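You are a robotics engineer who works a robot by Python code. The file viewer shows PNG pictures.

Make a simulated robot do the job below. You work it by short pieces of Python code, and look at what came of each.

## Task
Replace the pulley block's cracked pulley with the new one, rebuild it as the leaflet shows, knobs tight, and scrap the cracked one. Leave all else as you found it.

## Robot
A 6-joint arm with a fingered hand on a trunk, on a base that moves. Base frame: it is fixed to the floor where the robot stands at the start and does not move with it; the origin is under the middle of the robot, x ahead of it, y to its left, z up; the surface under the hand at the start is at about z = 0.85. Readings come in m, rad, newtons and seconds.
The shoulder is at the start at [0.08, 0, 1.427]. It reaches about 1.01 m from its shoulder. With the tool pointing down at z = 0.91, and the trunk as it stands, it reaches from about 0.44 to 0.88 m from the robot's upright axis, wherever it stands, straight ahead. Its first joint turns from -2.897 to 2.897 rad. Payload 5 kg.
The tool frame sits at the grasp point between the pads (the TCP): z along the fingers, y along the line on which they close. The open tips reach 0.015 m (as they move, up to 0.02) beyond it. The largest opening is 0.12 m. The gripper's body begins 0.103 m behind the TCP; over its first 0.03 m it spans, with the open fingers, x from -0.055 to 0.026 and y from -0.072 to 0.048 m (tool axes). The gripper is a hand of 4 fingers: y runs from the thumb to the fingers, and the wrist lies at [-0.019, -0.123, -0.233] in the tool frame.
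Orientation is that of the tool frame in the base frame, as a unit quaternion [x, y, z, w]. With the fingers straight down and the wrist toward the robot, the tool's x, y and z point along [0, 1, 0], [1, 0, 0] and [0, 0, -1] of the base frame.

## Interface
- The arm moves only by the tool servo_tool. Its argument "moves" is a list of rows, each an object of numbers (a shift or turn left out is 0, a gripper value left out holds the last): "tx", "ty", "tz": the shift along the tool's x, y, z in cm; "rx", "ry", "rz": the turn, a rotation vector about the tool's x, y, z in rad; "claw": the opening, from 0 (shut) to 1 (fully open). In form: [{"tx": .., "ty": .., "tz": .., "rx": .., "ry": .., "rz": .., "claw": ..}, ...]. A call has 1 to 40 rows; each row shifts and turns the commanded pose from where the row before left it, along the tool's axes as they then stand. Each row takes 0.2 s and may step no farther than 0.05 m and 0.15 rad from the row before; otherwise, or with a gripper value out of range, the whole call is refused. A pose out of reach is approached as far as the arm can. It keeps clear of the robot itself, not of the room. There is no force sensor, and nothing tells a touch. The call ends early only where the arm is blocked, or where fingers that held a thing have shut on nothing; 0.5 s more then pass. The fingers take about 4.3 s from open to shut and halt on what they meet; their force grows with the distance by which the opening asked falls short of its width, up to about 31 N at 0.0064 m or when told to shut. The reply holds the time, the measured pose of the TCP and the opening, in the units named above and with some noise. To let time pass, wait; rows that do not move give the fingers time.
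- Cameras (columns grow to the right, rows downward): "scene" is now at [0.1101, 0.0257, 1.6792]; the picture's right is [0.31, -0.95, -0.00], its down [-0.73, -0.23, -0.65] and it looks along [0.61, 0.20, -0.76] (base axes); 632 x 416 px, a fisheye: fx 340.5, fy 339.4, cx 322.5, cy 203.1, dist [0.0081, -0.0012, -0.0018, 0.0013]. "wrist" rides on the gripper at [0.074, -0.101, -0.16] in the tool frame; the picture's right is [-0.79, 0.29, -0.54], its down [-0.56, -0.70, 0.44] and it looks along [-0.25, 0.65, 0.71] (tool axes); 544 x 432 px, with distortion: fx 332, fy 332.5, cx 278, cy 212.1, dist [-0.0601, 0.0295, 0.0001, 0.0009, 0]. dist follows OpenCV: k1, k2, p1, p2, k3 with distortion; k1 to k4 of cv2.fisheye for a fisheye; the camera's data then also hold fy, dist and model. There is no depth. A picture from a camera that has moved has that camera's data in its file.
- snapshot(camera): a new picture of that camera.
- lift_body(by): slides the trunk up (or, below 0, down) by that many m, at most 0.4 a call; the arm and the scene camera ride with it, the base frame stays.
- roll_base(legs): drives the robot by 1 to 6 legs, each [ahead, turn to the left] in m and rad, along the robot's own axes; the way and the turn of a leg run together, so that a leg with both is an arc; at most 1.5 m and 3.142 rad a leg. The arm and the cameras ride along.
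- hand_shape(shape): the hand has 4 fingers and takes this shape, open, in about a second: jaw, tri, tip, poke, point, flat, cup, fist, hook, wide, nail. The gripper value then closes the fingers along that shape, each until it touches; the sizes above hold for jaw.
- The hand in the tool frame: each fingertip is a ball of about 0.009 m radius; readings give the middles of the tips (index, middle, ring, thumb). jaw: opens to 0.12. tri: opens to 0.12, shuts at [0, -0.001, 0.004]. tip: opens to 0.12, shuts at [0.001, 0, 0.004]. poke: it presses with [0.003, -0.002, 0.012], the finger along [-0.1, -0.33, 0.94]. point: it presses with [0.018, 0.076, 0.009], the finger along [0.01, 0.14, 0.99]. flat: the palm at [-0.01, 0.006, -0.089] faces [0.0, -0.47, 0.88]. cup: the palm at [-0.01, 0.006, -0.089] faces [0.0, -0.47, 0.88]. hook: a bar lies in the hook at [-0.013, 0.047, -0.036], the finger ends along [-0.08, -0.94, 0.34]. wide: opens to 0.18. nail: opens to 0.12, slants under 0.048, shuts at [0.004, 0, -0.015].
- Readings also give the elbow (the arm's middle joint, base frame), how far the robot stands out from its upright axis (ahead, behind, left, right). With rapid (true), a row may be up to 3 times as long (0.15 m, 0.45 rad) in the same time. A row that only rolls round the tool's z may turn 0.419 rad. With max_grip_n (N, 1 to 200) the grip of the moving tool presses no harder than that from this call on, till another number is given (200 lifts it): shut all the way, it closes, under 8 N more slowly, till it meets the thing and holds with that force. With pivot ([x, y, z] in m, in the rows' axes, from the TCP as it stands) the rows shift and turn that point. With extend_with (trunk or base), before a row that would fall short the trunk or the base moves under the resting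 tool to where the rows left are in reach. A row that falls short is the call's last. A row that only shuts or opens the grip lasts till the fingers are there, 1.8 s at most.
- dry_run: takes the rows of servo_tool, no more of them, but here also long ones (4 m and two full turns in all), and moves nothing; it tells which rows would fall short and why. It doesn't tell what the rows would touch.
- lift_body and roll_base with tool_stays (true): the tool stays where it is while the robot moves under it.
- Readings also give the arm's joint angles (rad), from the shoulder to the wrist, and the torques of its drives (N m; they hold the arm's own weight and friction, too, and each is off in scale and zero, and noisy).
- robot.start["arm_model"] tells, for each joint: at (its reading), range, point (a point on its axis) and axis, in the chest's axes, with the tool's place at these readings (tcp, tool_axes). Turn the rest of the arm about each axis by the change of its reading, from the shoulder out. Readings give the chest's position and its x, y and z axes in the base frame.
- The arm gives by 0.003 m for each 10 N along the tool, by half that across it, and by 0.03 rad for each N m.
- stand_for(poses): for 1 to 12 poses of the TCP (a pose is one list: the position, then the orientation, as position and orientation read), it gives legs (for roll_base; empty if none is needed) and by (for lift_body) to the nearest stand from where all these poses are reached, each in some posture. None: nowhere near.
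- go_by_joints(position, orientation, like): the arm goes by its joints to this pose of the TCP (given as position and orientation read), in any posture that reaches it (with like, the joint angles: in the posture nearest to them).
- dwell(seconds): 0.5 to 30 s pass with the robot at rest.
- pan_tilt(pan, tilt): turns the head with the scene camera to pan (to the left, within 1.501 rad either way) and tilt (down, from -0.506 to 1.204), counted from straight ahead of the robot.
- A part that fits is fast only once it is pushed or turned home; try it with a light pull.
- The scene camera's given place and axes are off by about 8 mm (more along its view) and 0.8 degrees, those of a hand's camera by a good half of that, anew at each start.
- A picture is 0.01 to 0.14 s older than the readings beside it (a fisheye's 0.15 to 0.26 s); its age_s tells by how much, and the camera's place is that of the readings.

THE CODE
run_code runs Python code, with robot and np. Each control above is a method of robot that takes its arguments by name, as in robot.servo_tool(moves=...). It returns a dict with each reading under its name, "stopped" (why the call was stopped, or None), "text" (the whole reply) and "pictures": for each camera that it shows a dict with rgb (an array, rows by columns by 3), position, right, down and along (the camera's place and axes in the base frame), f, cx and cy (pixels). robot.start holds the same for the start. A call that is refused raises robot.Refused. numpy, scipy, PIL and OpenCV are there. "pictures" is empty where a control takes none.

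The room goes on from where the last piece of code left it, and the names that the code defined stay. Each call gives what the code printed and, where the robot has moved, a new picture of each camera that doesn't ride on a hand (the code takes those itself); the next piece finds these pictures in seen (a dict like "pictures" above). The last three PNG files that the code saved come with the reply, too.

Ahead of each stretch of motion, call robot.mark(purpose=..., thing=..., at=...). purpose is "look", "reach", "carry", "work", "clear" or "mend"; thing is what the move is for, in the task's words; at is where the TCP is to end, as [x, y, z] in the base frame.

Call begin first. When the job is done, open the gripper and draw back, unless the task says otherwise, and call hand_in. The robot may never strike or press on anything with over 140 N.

Request:
begin()

```text
The code runs in /workdir/runs/start0.
clock: 0.0
position: [0.712, -0.0751, 1.061]
orientation: [0.707, 0.707, 0.0, 0.001]
opening: 0.1195
shape: jaw
fingertips: [[0.0077, 0.0674, 0.0042], [-0.0138, 0.0694, 0.0049], [-0.0367, 0.0689, 0.0003], [0.0001, -0.0693, 0.0021]]
joint angles: [0.182, 0.525, 0.0, 1.778, 0.108, -1.667, -0.134]
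joint torques: [1.67, 23.46, -2.73, 10.94, 0.16, 1.42, -0.06]
elbow: [0.3127, -0.0449, 1.0929]
trunk travel left (down, up): [-0.706, 0.134]
robot x, y, heading: [-0.0006, 0.0014, -0.001]
stands out: [0.803, 0.296, 0.338, 0.338]
chest position: [0.0002, 0.0004, 1.4267]
chest axes: [[1.0, 0.0, -0.0001], [0.0, 1.0, 0.0], [0.0001, 0.0, 1.0]]
head pan, tilt: [0.312, 0.869]
at 0 s; pictures: scene
```

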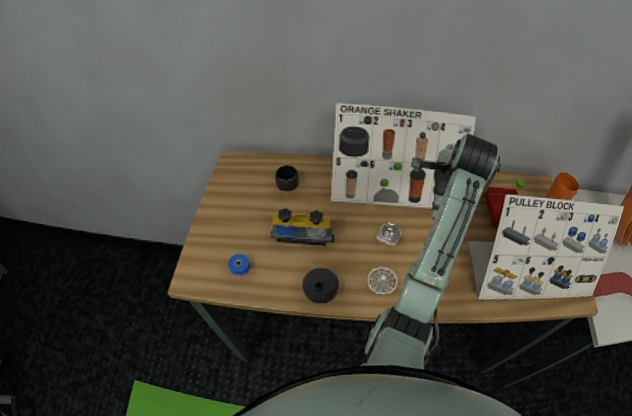

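```python
from PIL import Image
import cv2
print(robot.start.keys())
print(robot.start['arm_model'])
s=robot.snapshot(camera='scene'); w=robot.snapshot(camera='wrist')
P=s['pictures']['scene']; W=w['pictures']['wrist']
print({k:v for k,v in P.items() if k!='rgb'})
print({k:v for k,v in W.items() if k!='rgb'})
def crop(p,box,sc,name):
    im=Image.fromarray(p['rgb'] if isinstance(p,dict) else p).crop(box)
    im=im.resize((int(im.width*sc),int(im.height*sc)),Image.BICUBIC); im.save(name)
crop(P,(460,160,632,320),6,'a.png')
crop(P,(210,150,410,320),5,'b.png')
crop(W,(0,0,544,432),2,'c.png')
```

```text
dict_keys(['stopped', 'text', 'clock', 'position', 'orientation', 'opening', 'shape', 'fingertips', 'joint angles', 'joint torques', 'elbow', 'trunk travel left (down, up)', 'robot x, y, heading', 'stands out', 'chest position', 'chest axes', 'head pan, tilt', 'pictures', 'arm_model'])
{'at': [0.18082, 0.52622, 0.0, 1.77832, 0.10891, -1.66609, -0.13456], 'range': [[-2.86234, 2.86234], [-1.15192, 2.16421], [0.0, 0.0], [0.03491, 2.56563], [-2.86234, 2.86234], [-2.00713, 2.00713], [-3.00197, 3.00197]], 'point': [[0.0799, 0.0, 0.1051], [0.0799, 0.0, 0.0001], [0.1402, -0.011, -0.1055], [0.314, -0.0428, -0.3325], [0.4189, -0.062, -0.2884], [0.5877, -0.0928, -0.1336], [0.6299, -0.0928, -0.1895]], 'axis': [[0.0001, 0.0, -1.0], [-0.1799, -0.9837, 0.0], [0.0, 0.0, 0.0], [-0.1799, -0.9837, 0.0], [0.7305, -0.1336, 0.6697], [-0.1072, -0.991, -0.0807], [0.6019, -0.0001, -0.7986]], 'slides': [False, False, False, False, False, False, False], 'tcp': [0.7107, -0.0734, -0.3666], 'tool_axes': [[0.0, 1.0, -0.0001], [1.0, 0.0, 0.0001], [0.0001, -0.0001, -1.0]]}
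{'position': array([0.1101, 0.0257, 1.6792]), 'right': array([ 3.069e-01, -9.518e-01, -1.000e-04]), 'down': array([-0.727 , -0.2344, -0.6453]), 'along': array([ 0.6142,  0.1981, -0.7639]), 'f': 340.5, 'cx': 322.5, 'cy': 203.1, 'fy': 339.4, 'dist': array([ 0.0081, -0.0012, -0.0018,  0.0013]), 'model': 'fisheye', 'age_s': 0.196}
{'position': array([ 6.1000e-01, -4.0000e-04,  1.2203e+00]), 'right': array([ 0.2866, -0.7905,  0.5413]), 'down': array([-0.7019, -0.5578, -0.443 ]), 'along': array([ 0.6521, -0.253 , -0.7147]), 'f': 332.0, 'cx': 278.0, 'cy': 212.1, 'fy': 332.5, 'dist': array([-0.0601,  0.0295,  0.0001,  0.0009,  0.    ]), 'model': 'radial', 'age_s': 0.068}
at 0 s; pictures: a.png, b.png, c.png
```

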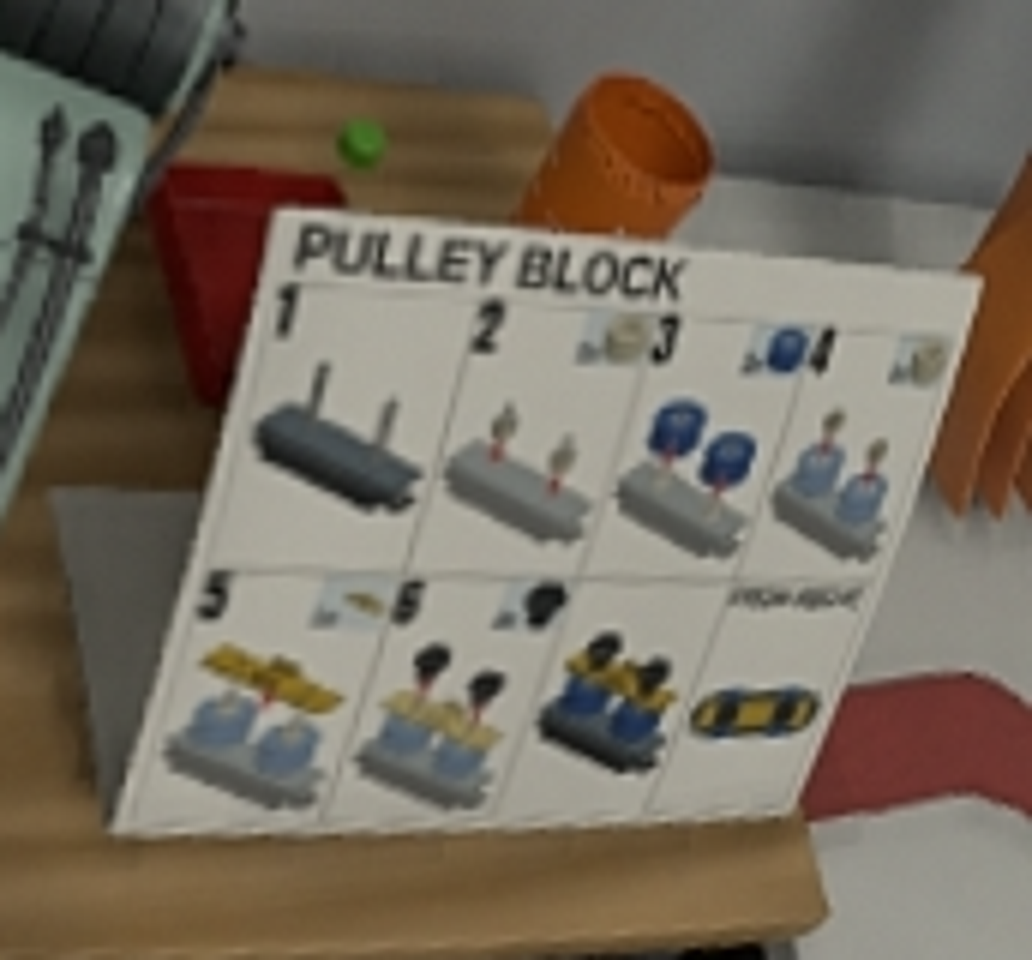

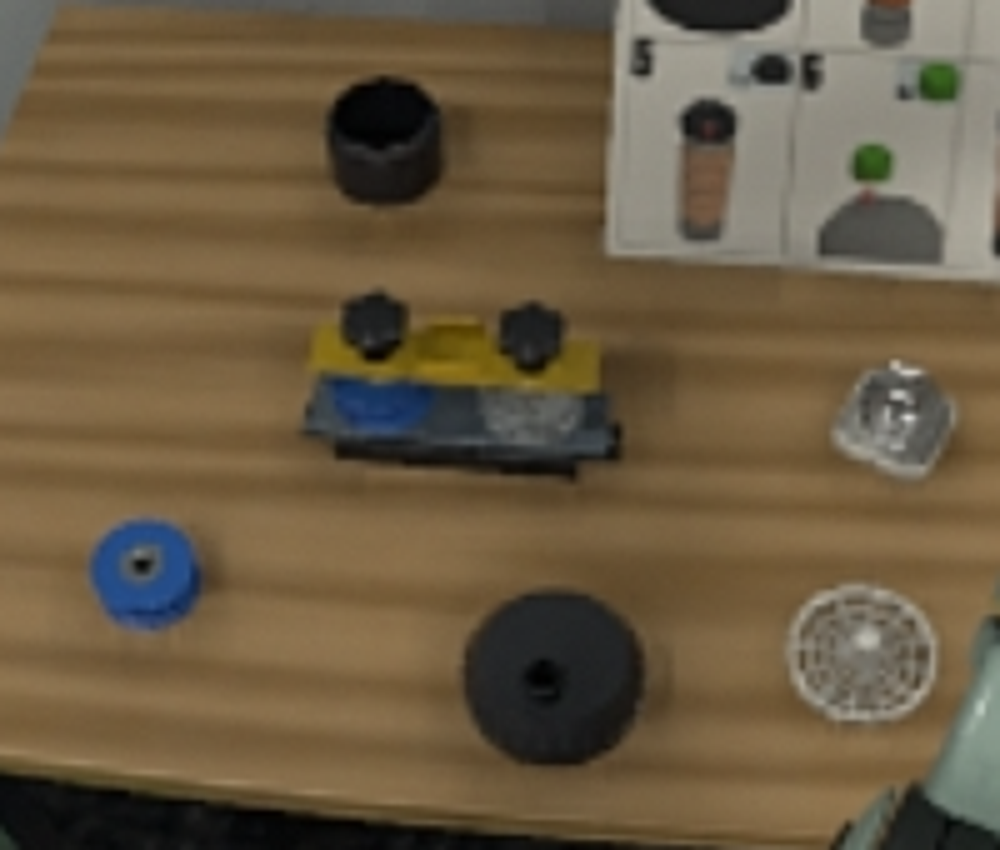

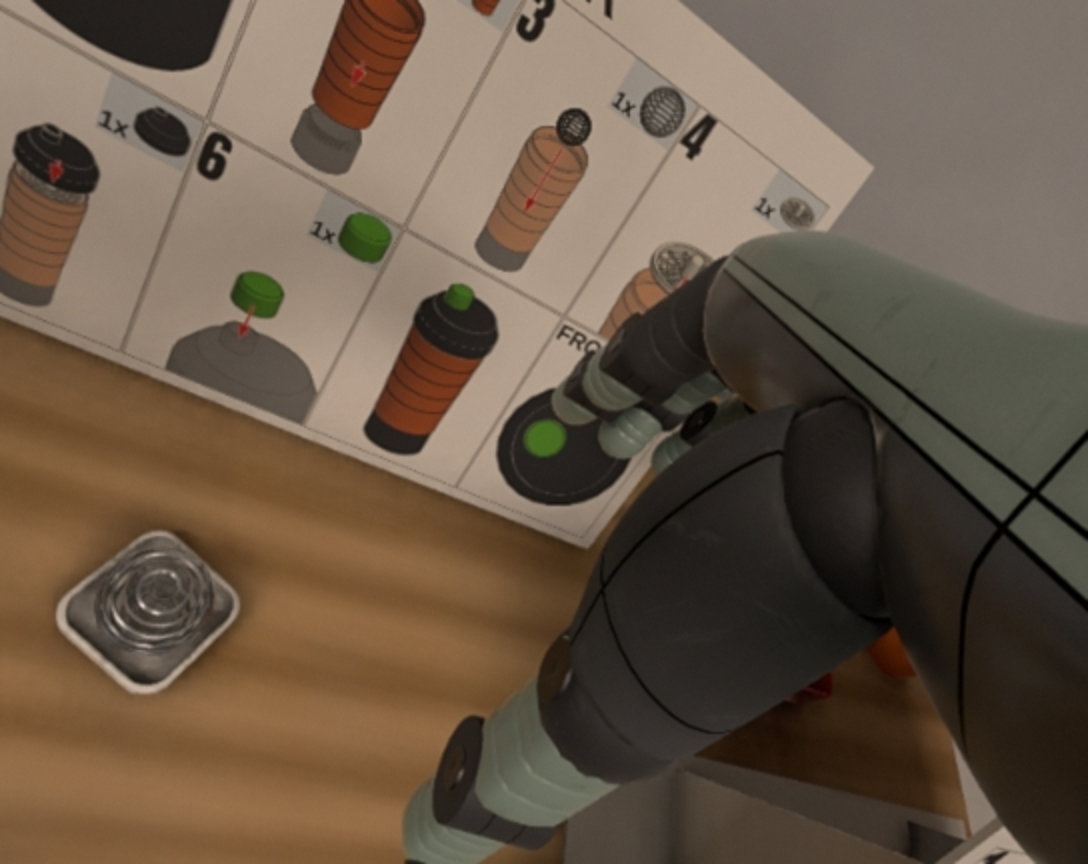

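```python
from scipy.spatial.transform import Rotation as Rot
def Kof(p): return np.array([[p['f'],0,p['cx']],[0,p.get('fy',p['f']),p['cy']],[0,0,1.]])
def Rof(p): return np.array([p['right'],p['down'],p['along']]).T
def ray(p,uv):
    uv=np.array(uv,float).reshape(-1,1,2)
    if p['model']=='fisheye': n=cv2.fisheye.undistortPoints(uv,Kof(p),np.array(p['dist']))
    else: n=cv2.undistortPoints(uv,Kof(p),np.array(p['dist']))
    n=n.reshape(-1,2); d=np.c_[n,np.ones(len(n))]@Rof(p).T
    d/=np.linalg.norm(d,axis=1)[:,None]
    return d if len(d)>1 else d[0]
def onz(p,uv,z):
    d=ray(p,uv); o=np.array(p['position'])
    return o+d*((z-o[2])/d[...,2])[...,None]
def proj(p,X):
    X=np.array(X,float).reshape(-1,3); c=(X-p['position'])@Rof(p)
    if p['model']=='fisheye': uv,_=cv2.fisheye.projectPoints(c.reshape(-1,1,3),np.zeros(3),np.zeros(3),Kof(p),np.array(p['dist']))
    else: uv,_=cv2.projectPoints(c.reshape(-1,1,3),np.zeros(3),np.zeros(3),Kof(p),np.array(p['dist']))
    uv=uv.reshape(-1,2); return uv if len(uv)>1 else uv[0]
def tri(obs):
    A=np.zeros((3,3));b=np.zeros(3)
    for p,uv in obs:
        d=ray(p,uv);M=np.eye(3)-np.outer(d,d);A+=M;b+=M@p['position']
    X=np.linalg.solve(A,b)
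    return X,[np.round(proj(p,X)-np.array(uv),1) for p,uv in obs]
def snap(cam,n=6):
    ps=[robot.snapshot(camera=cam)['pictures'][cam] for i in range(n)]
    p=dict(ps[-1]); p['rgb']=np.clip(np.mean([q['rgb'].astype(float) for q in ps],0),0,255).round().astype(np.uint8)
    for k in ['position','right','down','along']: p[k]=np.mean([q[k] for q in ps],0)
    return p
def show(p,box,sc,name,grid=10,gam=1.0,marks=None):
    rgb=p['rgb'] if isinstance(p,dict) else p
    x0,y0,x1,y1=box
    a=(255*(rgb/255.)**gam).astype(np.uint8)
    M=np.array([[sc,0,(-x0+0.5)*sc-0.5],[0,sc,(-y0+0.5)*sc-0.5]],float)
    im=cv2.warpAffine(a,M,(int((x1-x0)*sc),int((y1-y0)*sc)),flags=cv2.INTER_CUBIC)
    if grid:
        for x in range((x0//grid+1)*grid,x1,grid):
            X=int((x-x0+.5)*sc); cv2.line(im,(X,0),(X,8),(255,255,0),1); cv2.putText(im,str(x),(X-12,20),0,0.38,(255,255,0),1)
            for y in range((y0//grid+1)*grid,y1,grid): cv2.circle(im,(X,int((y-y0+.5)*sc)),1,(0,255,255),-1)
        for y in range((y0//grid+1)*grid,y1,grid):
            Y=int((y-y0+.5)*sc); cv2.line(im,(0,Y),(8,Y),(255,255,0),1); cv2.putText(im,str(y),(10,Y+4),0,0.38,(255,255,0),1)
    if marks is not None:
        for u,v in np.array(marks).reshape(-1,2):
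            cv2.circle(im,(int((u-x0+.5)*sc),int((v-y0+.5)*sc)),2,(255,0,0),-1)
    Image.fromarray(im).save(name)
np.set_printoptions(precision=4,suppress=True)
S0=snap('scene',10); W0=snap('wrist',4)
show(S0,(262,195,345,255),12,'a.png',gam=0.7)
show(S0,(220,245,260,285),20,'b.png',gam=0.7)
show(S0,(480,190,632,305),8,'c.png',grid=0,gam=0.8)
for n,uv,z in [('knobL',(285,214),.93),('knobR',(316,217),.93),('new',(238.5,262.5),.87),('lid',(320,285),.87),('cup',(287,178),.87),('strainer',(382,280),.86),('dish',(389,234),.86),('red',(500,192),.92),('grey',(470,242),.9),('edgeL',(170,293),.85),('edgeR',(596,313),.85),('backL',(221,152),.85)]:
    print(n,onz(S0,uv,z))
print(robot.snapshot(camera='scene')['text'])
```

```text
knobL [0.6417 0.3081 0.93  ]
knobR [0.6585 0.2216 0.93  ]
new [0.4824 0.3914 0.87  ]
lid [0.4899 0.1551 0.87  ]
cup [0.8291 0.3821 0.87  ]
strainer [0.5582 0.0012 0.86  ]
dish [0.7147 0.0135 0.86  ]
red [ 0.9466 -0.3217  0.92  ]
grey [ 0.7268 -0.2258  0.9   ]
edgeL [0.3294 0.5469 0.85  ]
edgeR [ 0.6092 -0.7145  0.85  ]
backL [0.9016 0.6875 0.85  ]
taken
at 0 s; pictures: a.png, b.png, c.png
```

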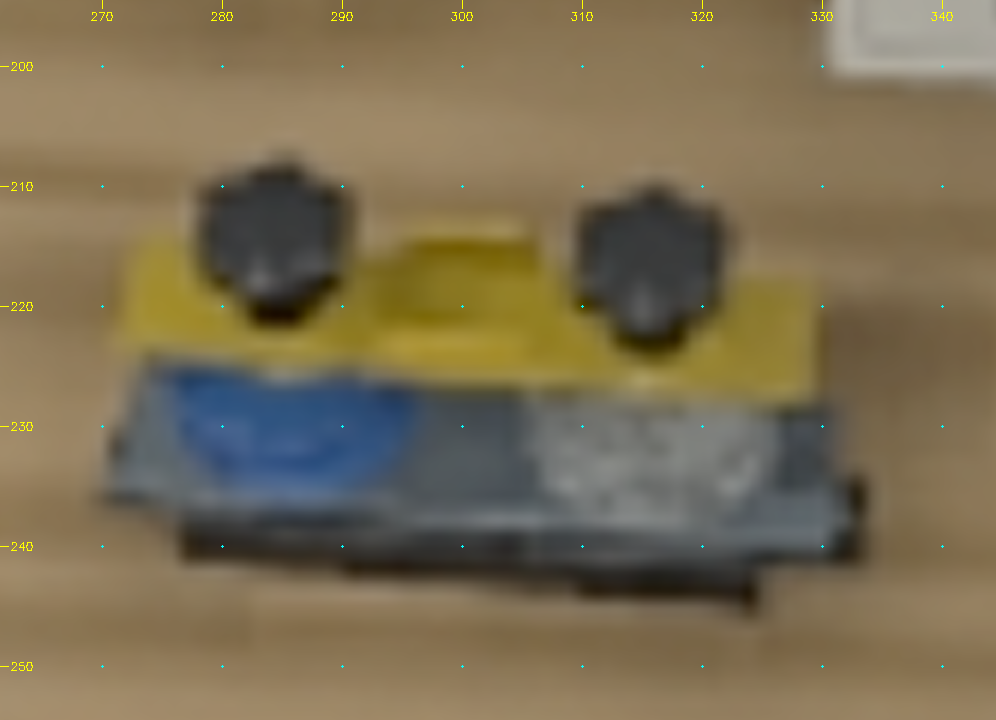

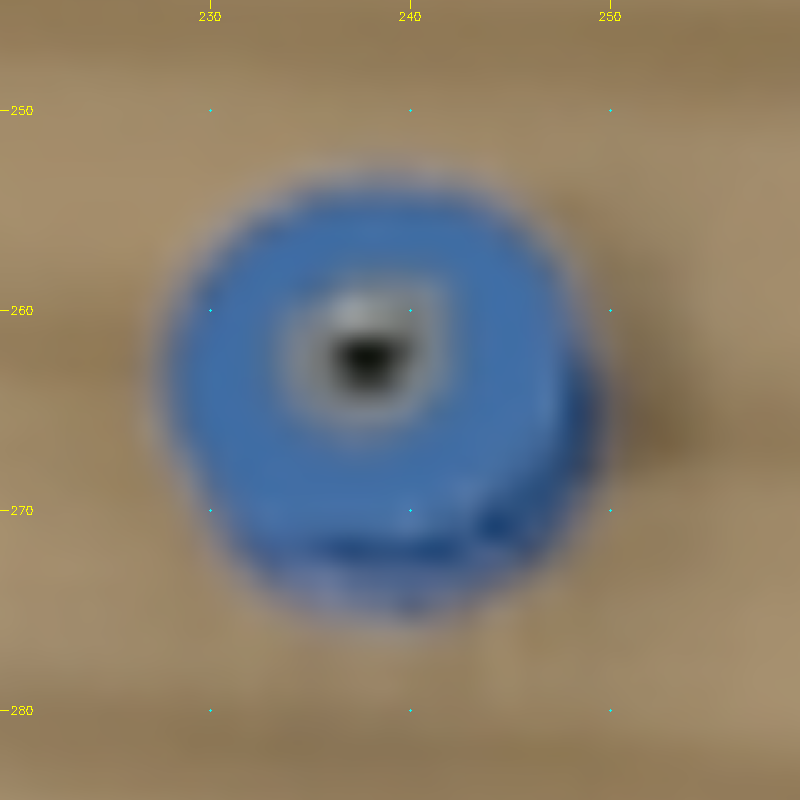

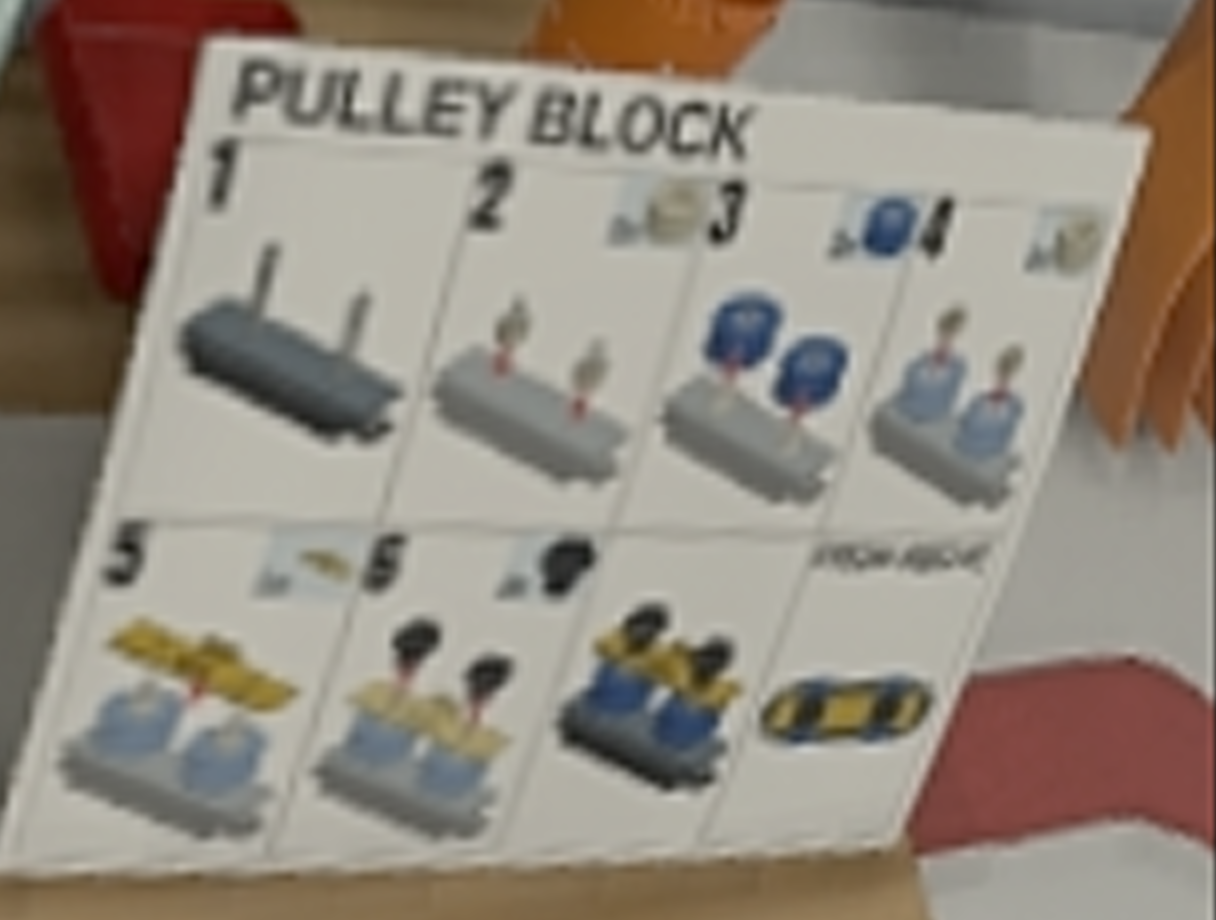

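```python
from scipy.optimize import least_squares
AM=robot.start['arm_model']
def fk(q,chest=np.array([0,0,1.4267]),full=False):
    R=np.eye(3);t=np.zeros(3);pts=[]
    for i in range(7):
        a=np.array(AM['axis'][i]);p=np.array(AM['point'][i])
        pts.append(R@p+t+chest)
        if np.linalg.norm(a)<.5: continue
        Ri=Rot.from_rotvec(a/np.linalg.norm(a)*(q[i]-AM['at'][i])).as_matrix()
        t=R@(p-Ri@p)+t;R=R@Ri
    X=R@np.array(AM['tcp'])+t+chest;RR=R@np.array(AM['tool_axes']).T
    return (X,RR,pts) if full else (X,RR)
idx=[0,1,3,4,5,6];lo=np.array(AM['range'])[idx,0];hi=np.array(AM['range'])[idx,1]
def ik(X,R,q0,chest=np.array([0,0,1.4267])):
    def f(v):
        q=np.zeros(7);q[idx]=v;x,r=fk(q,chest)
        return np.r_[x-X,0.3*Rot.from_matrix(r@R.T).as_rotvec()]
    s=least_squares(f,np.clip(np.array(q0)[idx],lo+1e-4,hi-1e-4),bounds=(lo,hi));q=np.zeros(7);q[idx]=s.x
    return q,np.linalg.norm(s.fun)
R0=np.array([[0,1,0],[1,0,0],[0,0,-1.]])
def Ry(deg,pitch=0,roll=0): return Rot.from_euler('z',deg,degrees=True).as_matrix()@R0@Rot.from_euler('xy',[pitch,roll],degrees=True).as_matrix()
q0=np.array(robot.start['joint angles'])
for dz in [0,-0.12,-0.2]:
  print('trunk',dz)
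  for sg in [1,-1]:
    q=q0.copy()
    for a in range(0,181,30):
        q,e=ik(np.array([0.65,0.265,0.94]),Ry(20+sg*a),q,np.array([0,0,1.4267+dz]))
        print(20+sg*a,q.round(2),round(e,4),'elbow',fk(q,np.array([0,0,1.4267+dz]),True)[2][3].round(2))
show(S0,(430,160,560,310),7,'a.png',gam=0.7)
show(W0,(270,290,544,432),4,'b.png',gam=0.6,grid=0)
```

```text
trunk 0
20 [-0.42  0.37  0.    1.65 -0.04 -1.38  0.06] 0.0 elbow [0.25 0.07 1.06]
50 [-0.3   0.43  0.    1.56  0.33 -1.43 -0.52] 0.0 elbow [0.27 0.06 1.07]
80 [-0.24  0.56  0.    1.33  0.58 -1.59 -1.05] 0.0 elbow [0.32 0.06 1.1 ]
110 [-0.24  0.76  0.    0.97  0.66 -1.76 -1.56] 0.0 elbow [0.38 0.07 1.16]
140 [-0.29  1.09  0.    0.31  0.54 -1.76 -2.15] 0.0 elbow [0.44 0.11 1.27]
170 [-0.36  1.15  0.    0.21  0.33 -1.86 -2.59] 0.0254 elbow [0.44 0.14 1.3 ]
200 [-0.45  1.14  0.    0.23  0.07 -1.94 -3.  ] 0.0345 elbow [0.43 0.17 1.29]
20 [-0.42  0.37  0.    1.65 -0.04 -1.38  0.06] 0.0 elbow [0.25 0.07 1.06]
-10 [-0.54  0.4   0.    1.6  -0.41 -1.49  0.64] 0.0 elbow [0.25 0.1  1.07]
-40 [-0.62  0.52  0.    1.4  -0.63 -1.7   1.16] 0.0 elbow [0.27 0.14 1.09]
-70 [-0.63  0.7   0.    1.08 -0.66 -1.91  1.67] 0.0 elbow [0.32 0.17 1.14]
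-100 [-0.6   0.95  0.    0.59 -0.49 -1.98  2.25] 0.0 elbow [0.37 0.2  1.22]
-130 [-0.53  1.14  0.    0.21 -0.22 -1.92  2.78] 0.02 elbow [0.41 0.2  1.29]
-160 [-0.4   1.19  0.    0.13  0.03 -1.9   3.  ] 0.0705 elbow [0.44 0.15 1.31]
trunk -0.12
20 [-0.42  0.5   0.    1.82 -0.04 -1.68  0.05] 0.0 elbow [0.29 0.09 0.97]
50 [-0.3   0.55  0.    1.73  0.33 -1.71 -0.43] 0.0 elbow [0.32 0.07 0.98]
80 [-0.24  0.67  0.    1.5   0.6  -1.83 -0.89] 0.0 elbow [0.35 0.07 1.01]
110 [-0.24  0.83  0.    1.19  0.71 -1.99 -1.37] 0.0 elbow [0.4  0.08 1.06]
140 [-0.29  1.14  0.    0.51  0.59 -2.01 -1.99] 0.0189 elbow [0.45 0.11 1.17]
170 [-0.36  1.33  0.    0.13  0.35 -2.01 -2.55] 0.0031 elbow [0.46 0.14 1.25]
200 [-0.45  1.38  0.    0.03  0.07 -2.01 -3.  ] 0.0177 elbow [0.45 0.18 1.27]
20 [-0.42  0.5   0.    1.82 -0.04 -1.68  0.05] 0.0 elbow [0.29 0.09 0.97]
-10 [-0.54  0.53  0.    1.77 -0.41 -1.76  0.52] 0.0 elbow [0.29 0.12 0.98]
-40 [-0.62  0.63  0.    1.57 -0.67 -1.93  0.98] 0.0 elbow [0.3  0.16 1.  ]
-70 [-0.63  0.78  0.    1.21 -0.74 -2.01  1.5 ] 0.0373 elbow [0.33 0.19 1.05]
-100 [-0.6   1.28  0.    0.21 -0.49 -2.01  2.26] 0.0346 elbow [0.41 0.23 1.23]
-130 [-0.53  1.37  0.    0.03 -0.23 -2.01  2.77] 0.0043 elbow [0.43 0.21 1.26]
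-160 [-0.41  1.38  0.    0.03  0.02 -2.01  3.  ] 0.0663 elbow [0.45 0.16 1.27]
trunk -0.2
20 [-0.42  0.63  0.    1.87 -0.04 -1.86  0.04] 0.0 elbow [0.33 0.11 0.92]
50 [-0.3   0.68  0.    1.78  0.35 -1.87 -0.36] 0.0 elbow [0.35 0.09 0.93]
80 [-0.24  0.78  0.    1.56  0.64 -1.96 -0.79] 0.0 elbow [0.38 0.08 0.96]
110 [-0.24  0.93  0.    1.17  0.76 -2.01 -1.28] 0.0305 elbow [0.42 0.08 1.02]
140 [-0.29  1.39  0.    0.22  0.58 -2.01 -2.02] 0.0329 elbow [0.47 0.12 1.19]
170 [-0.37  1.47  0.    0.03  0.36 -2.01 -2.52] 0.0239 elbow [0.46 0.15 1.23]
200 [-0.45  1.46  0.    0.03  0.07 -2.01 -3.  ] 0.0551 elbow [0.45 0.18 1.22]
20 [-0.42  0.63  0.    1.87 -0.04 -1.86  0.04] 0.0 elbow [0.33 0.11 0.92]
-10 [-0.54  0.66  0.    1.82 -0.43 -1.93  0.44] 0.0 elbow [0.32 0.14 0.93]
-40 [-0.62  0.73  0.    1.62 -0.72 -2.01  0.87] 0.0162 elbow [0.32 0.17 0.95]
-70 [-0.63  0.86  0.    1.23 -0.81 -2.01  1.39] 0.0744 elbow [0.35 0.2  0.99]
-100 [-0.59  1.47  0.    0.03 -0.49 -2.01  2.25] 0.0421 elbow [0.42 0.23 1.22]
-130 [-0.52  1.46  0.    0.03 -0.24 -2.01  2.74] 0.0499 elbow [0.43 0.2  1.22]
-160 [-0.41  1.46  0.    0.03  0.01 -2.01  3.  ] 0.0873 elbow [0.45 0.16 1.22]
at 0 s; pictures: a.png, b.png
```

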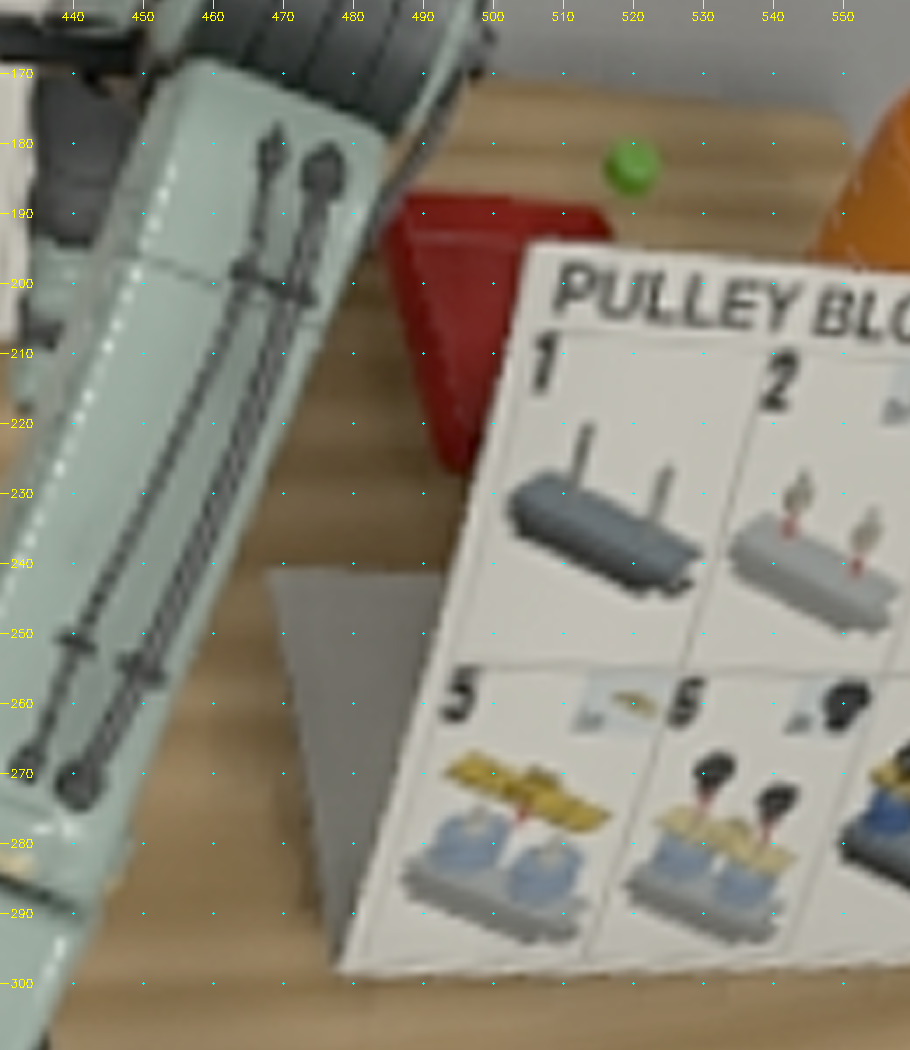

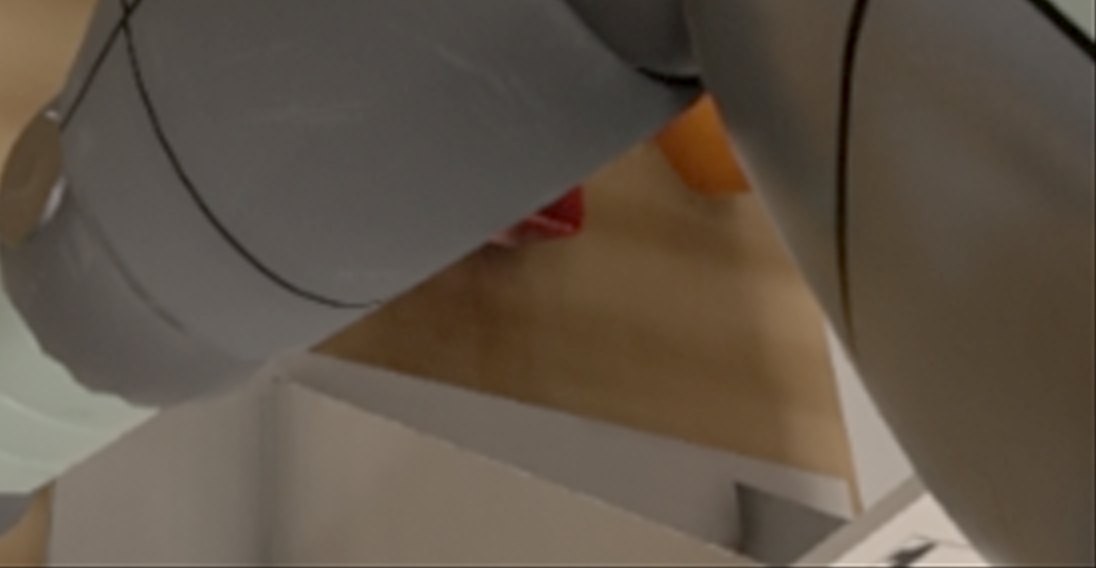

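```python
for i in range(5):
    r=robot.snapshot(camera='wrist'); p=r['pictures']['wrist']
    print({k:v for k,v in r.items() if k!='pictures'},p['position'],p['along'])
def rows_from(X,R,poses,claws=None):
    rows=[]
    for i,(x,r) in enumerate(poses):
        t=R.T@(x-X)*100; w=Rot.from_matrix(R.T@r).as_rotvec()
        row=dict(tx=float(t[0]),ty=float(t[1]),tz=float(t[2]),rx=float(w[0]),ry=float(w[1]),rz=float(w[2]))
        if claws is not None and claws[i] is not None: row['claw']=float(claws[i])
        rows.append(row);X,R=x,r
    return rows
X=np.array(robot.start['position']);R=Rot.from_quat(robot.start['orientation']).as_matrix()
r=robot.dry_run(moves=rows_from(X,R,[(np.array([0.64,0.12,1.04]),Ry(10))]))
print(r)
for n,uv,z in [('shakerBL',(331,201),.85),('shakerB',(433,208),.85),('pulleyBL',(478,299),.85),('pulleyBR',(593,296),.85),('redbottom',(494,227),.85)]:
    print(n,onz(S0,uv,z))
print(tri([(S0,(476,116)),(W0,(437,83))]))
print(tri([(S0,(389,233)),(W0,(77,300))]))
print(onz(W0,(293,274),.85))
```

```text
{'stopped': None, 'text': 'taken', 'taken': ''} [ 0.61   -0.0004  1.2203] [ 0.6521 -0.253  -0.7147]
{'stopped': None, 'text': 'taken', 'taken': ''} [ 0.61   -0.0004  1.2203] [ 0.6521 -0.253  -0.7147]
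{'stopped': None, 'text': 'taken', 'taken': ''} [ 0.61   -0.0004  1.2203] [ 0.6521 -0.253  -0.7147]
{'stopped': None, 'text': 'taken', 'taken': ''} [ 0.61   -0.0004  1.2203] [ 0.6521 -0.253  -0.7147]
{'stopped': None, 'text': 'taken', 'taken': ''} [ 0.61   -0.0004  1.2203] [ 0.6521 -0.253  -0.7147]
{'stopped': None, 'text': 'every row is in reach\nfingertips at the last pose, as now bent (base frame): [[0.704, 0.141, 1.035], [0.709, 0.12, 1.034], [0.713, 0.098, 1.039], [0.571, 0.11, 1.038]]', 'every row is in reach': '', 'fingertips at the last pose, as now bent (base frame)': [[0.704, 0.141, 1.035], [0.709, 0.12, 1.034], [0.713, 0.098, 1.039], [0.571, 0.11, 1.038]], 'pictures': {}}
shakerBL [0.7936 0.2175 0.85  ]
shakerB [ 0.8674 -0.1087  0.85  ]
pulleyBL [ 0.5756 -0.2798  0.85  ]
pulleyBR [ 0.6702 -0.7087  0.85  ]
redbottom [ 0.8513 -0.3251  0.85  ]
(array([ 1.0724, -0.1802,  1.1016]), [array([0.2, 0.2]), array([-0.1, -0.7])])
(array([0.6859, 0.0188, 0.9051]), [array([-1.3, -0.6]), array([3.8, 3.3])])
[ 0.8659 -0.1886  0.85  ]
at 0 s; pictures: scene
```

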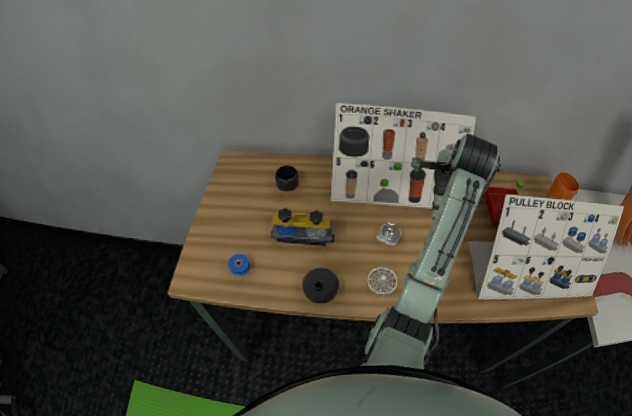

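```python
from scipy.spatial.transform import Slerp
LOG=[];PICS={}
ST=dict(X=np.array(robot.start['position']),R=Rot.from_quat(robot.start['orientation']).as_matrix(),last=robot.start,claw=1.0)
def meas(r=None):
    r=r or ST['last'];return np.array(r['position']),Rot.from_quat(r['orientation']).as_matrix()
def yawof(R): return np.degrees(np.arctan2(R[1,1],R[0,1]))
def report(r):
    X,R=meas(r)
    print('t',r['clock'],'stop',r['stopped'],'pos',X,'err mm',((X-ST['X'])*1000).round(1),'yaw %.1f'%yawof(R),'rerr',np.degrees(Rot.from_matrix(R@ST['R'].T).as_rotvec()).round(2),'open',r['opening'],'tq',r['joint torques'])
def send(poses,claws=None,quiet=False,**kw):
    rows=rows_from(ST['X'],ST['R'],poses,claws)
    for i in range(0,len(rows),40):
        r=robot.servo_tool(moves=rows[i:i+40],**kw)
        ST['X'],ST['R']=poses[min(i+40,len(rows))-1];ST['X']=np.array(ST['X']);ST['last']=r
        if r['stopped']:
            print('STOPPED',r['text']);break
    if claws is not None:
        c=[c for c in claws if c is not None]
        if c: ST['claw']=c[-1]
    LOG.append((ST['X'].copy(),ST['R'].copy(),{k:v for k,v in r.items() if k!='pictures'}))
    if not quiet: report(r)
    return r
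def plan(wps,step=0.03,rstep=0.12,blend=0.03):
    # wps: list of (X,R); corners rounded, eased speed
    pts=[(ST['X'],ST['R'])]+[(np.array(x,float),r) for x,r in wps]
    cost=[max(np.linalg.norm(b[0]-a[0])/step,Rot.from_matrix(a[1].T@b[1]).magnitude()/rstep,1e-3) for a,b in zip(pts,pts[1:])]
    T=np.r_[0,np.cumsum(cost)];sl=Slerp(T,Rot.from_matrix([p[1] for p in pts]));XX=np.array([p[0] for p in pts])
    lin=lambda t:np.array([np.interp(t,T,XX[:,k]) for k in range(3)])
    def pos(t):
        for k in range(1,len(T)-1):
            h=min(blend/step,cost[k-1]/2,cost[k]/2)
            if h>0 and abs(t-T[k])<h:
                s=(t-T[k]+h)/(2*h);return (1-s)**2*lin(T[k]-h)+2*s*(1-s)*XX[k]+s*s*lin(T[k]+h)
        return lin(t)
    n=int(np.ceil(T[-1]-1e-6))
    w=np.ones(max(n,1)) if n<3 else np.r_[0.5,np.ones(n-1),0.5]
    ts=np.minimum(np.cumsum(w)/w.sum()*T[-1],T[-1])
    return [(pos(t),sl(t).as_matrix()) for t in ts]
def go(wps,claw=None,step=0.03,rstep=0.12,blend=0.03,**kw):
    ps=plan(wps,step,rstep,blend)
    return send(ps,None if claw is None else [claw]*len(ps),**kw)
def wpic(name,n=4):
    p=snap('wrist',n);p['tcp']=meas();p['cmd']=(ST['X'].copy(),ST['R'].copy());p['tips']=np.array(ST['last']['fingertips']);PICS[name]=p
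    print(name,'cam in cmd frame',ST['R'].T@(p['position']-ST['X']),'in meas frame',p['tcp'][1].T@(p['position']-p['tcp'][0]))
    return p
robot.mark(purpose='reach',thing='knob over the cracked pulley',at=[0.658,0.222,0.94])
r=go([([0.66,0.10,1.04],Ry(5))])
print(r['text'],r['pictures'].keys())
W1=wpic('W1');show(W1,(0,0,544,432),2,'a.png',grid=50,gam=0.7)
```

```text
t 2.1 stop None pos [0.6592 0.101  1.0392] err mm [-0.8  1.  -0.8] yaw 4.9 rerr [ 0.15  0.17 -0.06] open 0.1198 tq [1.91, 20.59, -2.66, 10.6, -0.02, 1.31, -0.06]
clock: 2.1
position: [0.6592, 0.101, 1.0392]
orientation: [0.676, 0.737, 0.0, -0.002]
opening: 0.1198
shape: jaw
fingertips: [[0.0077, 0.0674, 0.0042], [-0.0138, 0.0694, 0.0049], [-0.0367, 0.0689, 0.0003], [0.0, -0.0708, 0.0026]]
joint angles: [-0.154, 0.393, 0.0, 1.941, -0.038, -1.689, 0.051]
joint torques: [1.91, 20.59, -2.66, 10.6, -0.02, 1.31, -0.06]
elbow: [0.2685, 0.028, 1.0698]
joints allow a turn about the tool's z of: [1.047, -1.396]
trunk travel left (down, up): [-0.706, 0.134]
robot x, y, heading: [-0.0006, 0.0014, -0.001]
stands out: [0.753, 0.296, 0.338, 0.338]
chest position: [0.0004, 0.0003, 1.4267]
chest axes: [[1.0, 0.0, -0.0003], [0.0, 1.0, 0.0001], [0.0003, -0.0001, 1.0]]
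head pan, tilt: [0.312, 0.869] dict_keys([])
W1 cam in cmd frame [ 0.0752 -0.1025 -0.1597] in meas frame [ 0.0745 -0.1023 -0.16  ]
at 2 s; pictures: scene, a.png
```

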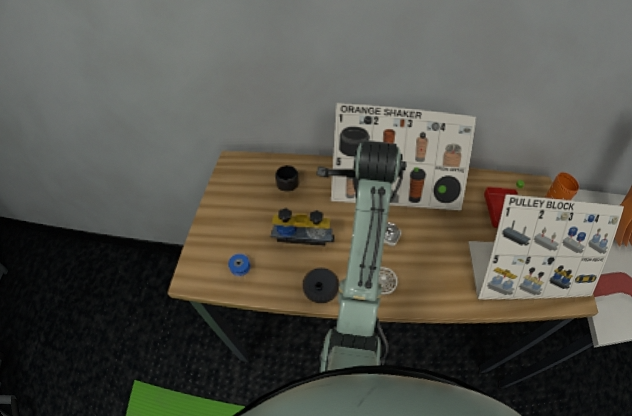

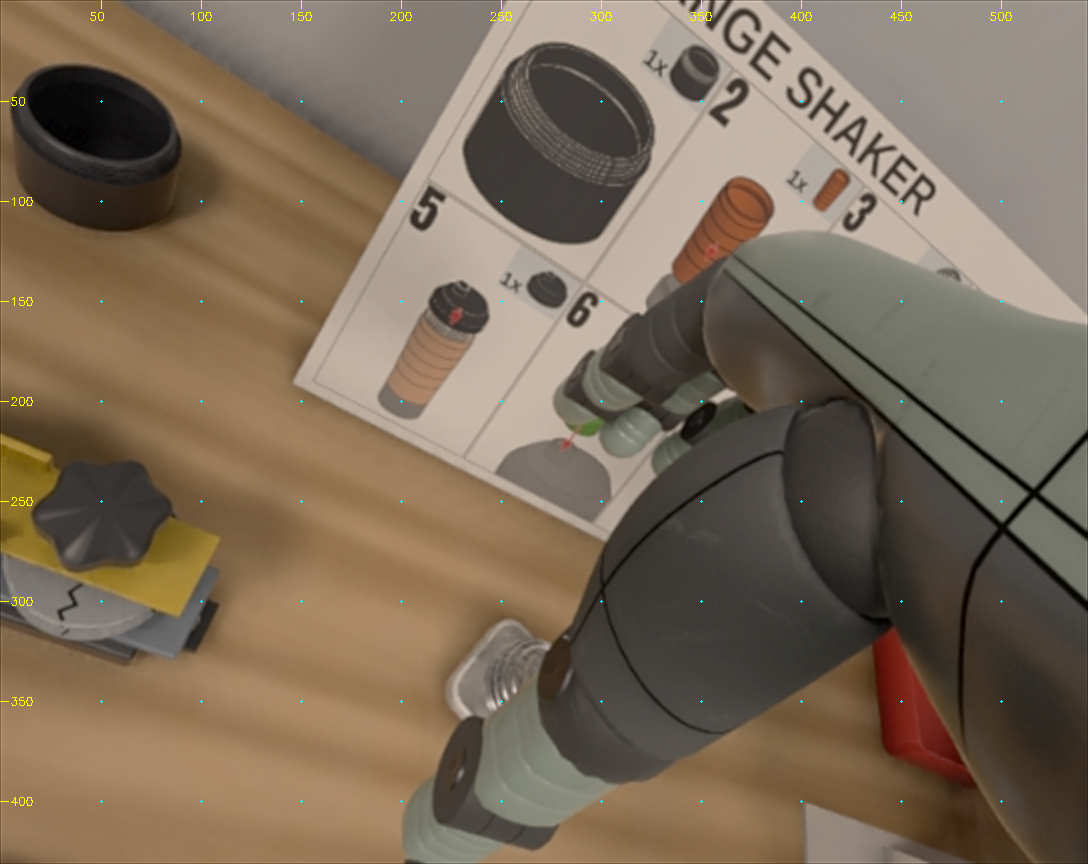

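```python
show(W1,(0,205,125,340),8,'a.png',gam=0.6)
print(tri([(S0,(315.7,215.3)),(W1,(50,254))]))
print(tri([(S0,(329.6,217.8)),(W1,(109,268))]))
print(tri([(S0,(329.3,227.8)),(W1,(89,307))]))
print(tri([(S0,(331,201)),(W1,(146,191))]))
S1=snap('scene',8)
show(S1,(460,160,580,260),8,'b.png',gam=0.7)
```

```text
(array([0.6075, 0.2072, 1.0068]), [array([-1.2, -0.4]), array([5.5, 3.6])])
(array([0.6314, 0.1807, 0.976 ]), [array([-2.3, -0. ]), array([9.4, 3.1])])
(array([0.6088, 0.1746, 0.9638]), [array([-2.4, -0. ]), array([10.2,  3. ])])
(array([0.7165, 0.2033, 0.9407]), [array([-2.5,  0. ]), array([7.9, 3.3])])
at 2 s; pictures: a.png, b.png
```

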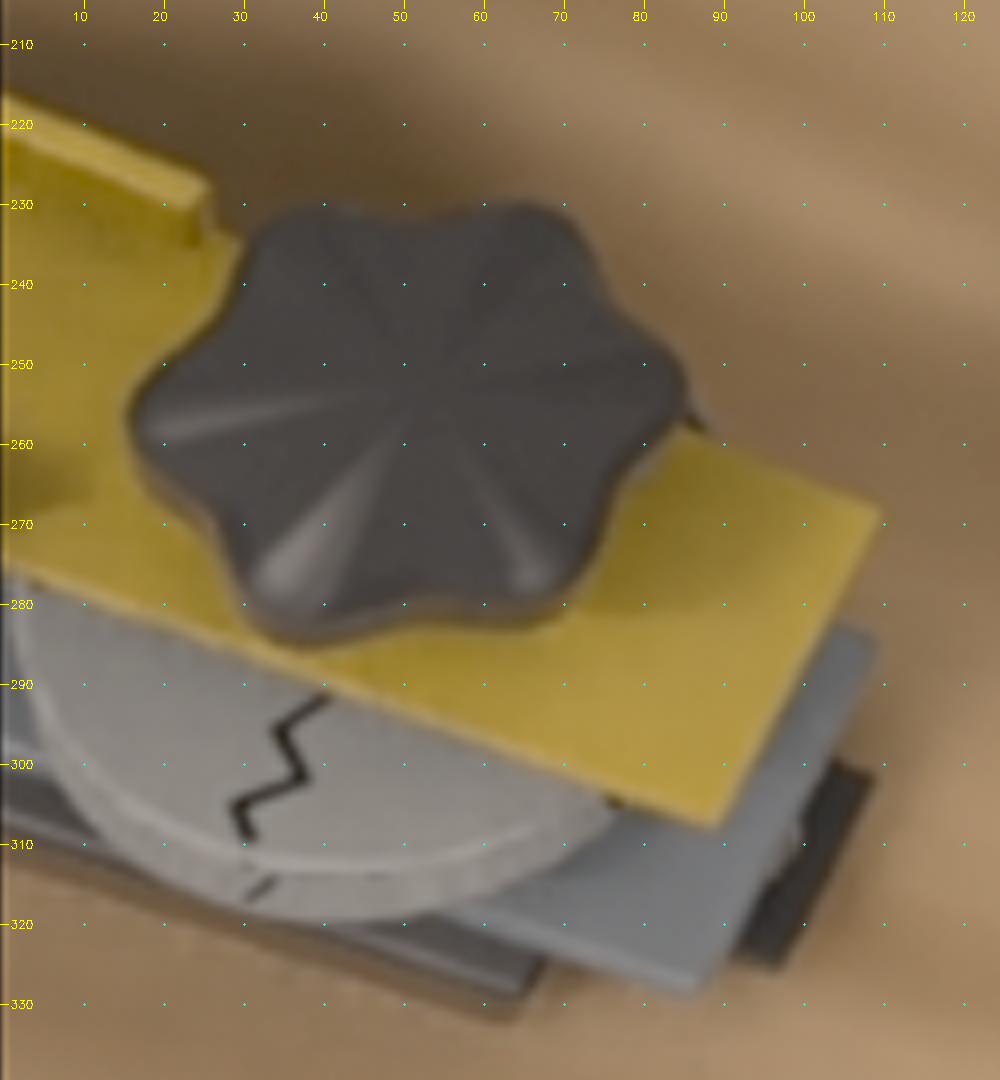

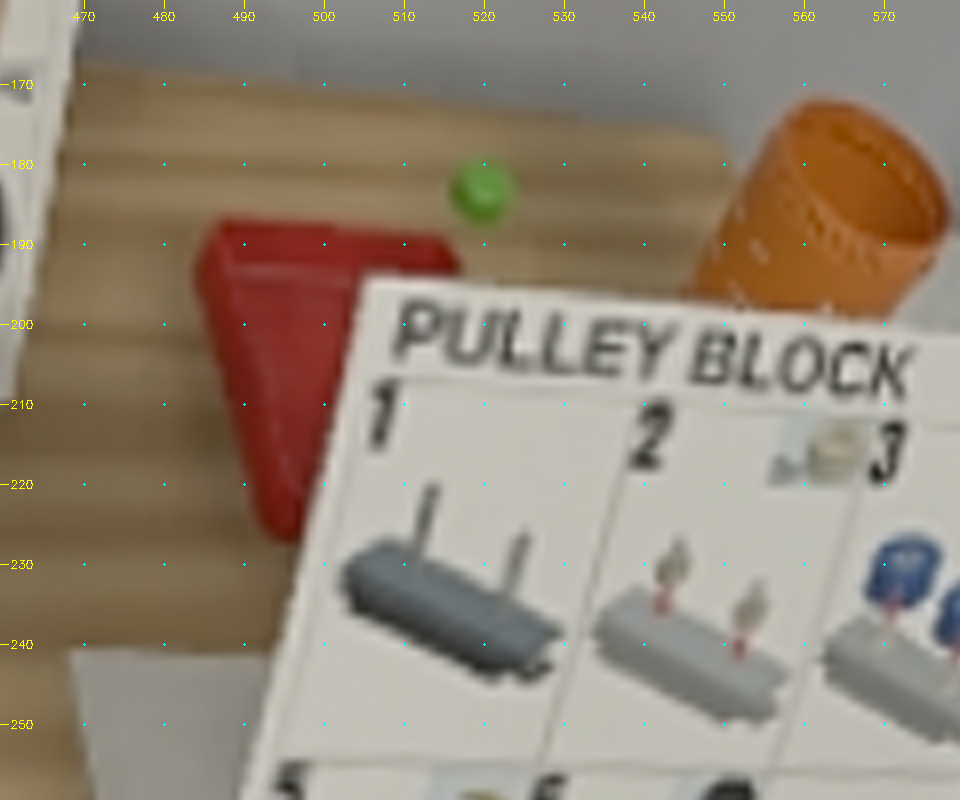

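```python
def yawrange(X,dz,base=(0,0)):
    out=[]
    for sg in [-1,1]:
        q=q0.copy();last=None
        for a in range(0,181,5):
            q,e=ik(np.array(X),Ry(20+sg*a),q,np.array([base[0],base[1],1.4267+dz]))
            if e>1e-4 or q[3]<0.35: break
            last=20+sg*a
        out.append(last)
    return out
for dz in [0,0.05,0.1,0.125]:
    print(dz,[ (X,yawrange(X,dz)) for X in [(0.635,0.21,0.96),(0.635,0.21,1.04),(0.62,0.295,0.96),(0.62,0.295,1.02),(0.55,0.3,0.87)]])
```

```text
0 [((0.635, 0.21, 0.96), [-70, 125]), ((0.635, 0.21, 1.04), [-50, 100]), ((0.62, 0.295, 0.96), [-70, 155]), ((0.62, 0.295, 1.02), [-50, 120]), ((0.55, 0.3, 0.87), [-80, 180])]
0.05 [((0.635, 0.21, 0.96), [-90, 150]), ((0.635, 0.21, 1.04), [-60, 115]), ((0.62, 0.295, 0.96), [-100, 140]), ((0.62, 0.295, 1.02), [-65, 155]), ((0.55, 0.3, 0.87), [-105, 155])]
0.1 [((0.635, 0.21, 0.96), [-110, 135]), ((0.635, 0.21, 1.04), [-75, 160]), ((0.62, 0.295, 0.96), [-90, 130]), ((0.62, 0.295, 1.02), [-105, 145]), ((0.55, 0.3, 0.87), [-85, 135])]
0.125 [((0.635, 0.21, 0.96), [-100, 125]), ((0.635, 0.21, 1.04), [-85, 150]), ((0.62, 0.295, 0.96), [-80, 120]), ((0.62, 0.295, 1.02), [-100, 140]), ((0.55, 0.3, 0.87), [-80, 125])]
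at 2 s; pictures: none, as the robot has not moved
```

```python
robot.mark(purpose='reach',thing='knob over the cracked pulley',at=[0.635,0.21,0.97])
r=robot.lift_body(by=0.07,tool_stays=True);ST['last']=r;report(r)
r=robot.hand_shape(shape='tri');ST['last']=r;print(r['fingertips'])
r=go([([0.645,0.18,1.045],Ry(-25))],claw=0.6)
print(r['fingertips'],r['chest position'])
W2=wpic('W2');show(W2,(0,0,544,432),2,'a.png',grid=50,gam=0.7)
```

```text
t 3.9 stop None pos [0.659  0.1015 1.0387] err mm [-1.   1.5 -1.3] yaw 5.0 rerr [0.15 0.17 0.03] open 0.1198 tq [1.5, 19.07, -2.37, 12.11, -0.12, 1.32, -0.05]
[[0.0111, 0.0679, 0.0034], [-0.0105, 0.0685, 0.0058], [-0.0328, -0.0098, -0.059], [0.0, -0.0708, 0.0026]]
t 6.5 stop None pos [0.6439 0.183  1.0453] err mm [-1.1  3.   0.3] yaw -24.9 rerr [ 0.22 -0.13  0.09] open 0.0738 tq [1.83, 20.35, -2.61, 10.92, -1.04, 1.21, 0.0]
[[0.0103, 0.0451, 0.0054], [-0.0106, 0.0451, 0.0043], [-0.0335, -0.0084, -0.0649], [0.0001, -0.0472, 0.004]] [0.0003, -0.0007, 1.4962]
W2 cam in cmd frame [ 0.0732 -0.1031 -0.1595] in meas frame [ 0.0718 -0.1006 -0.1589]
at 6 s; pictures: scene, a.png
```

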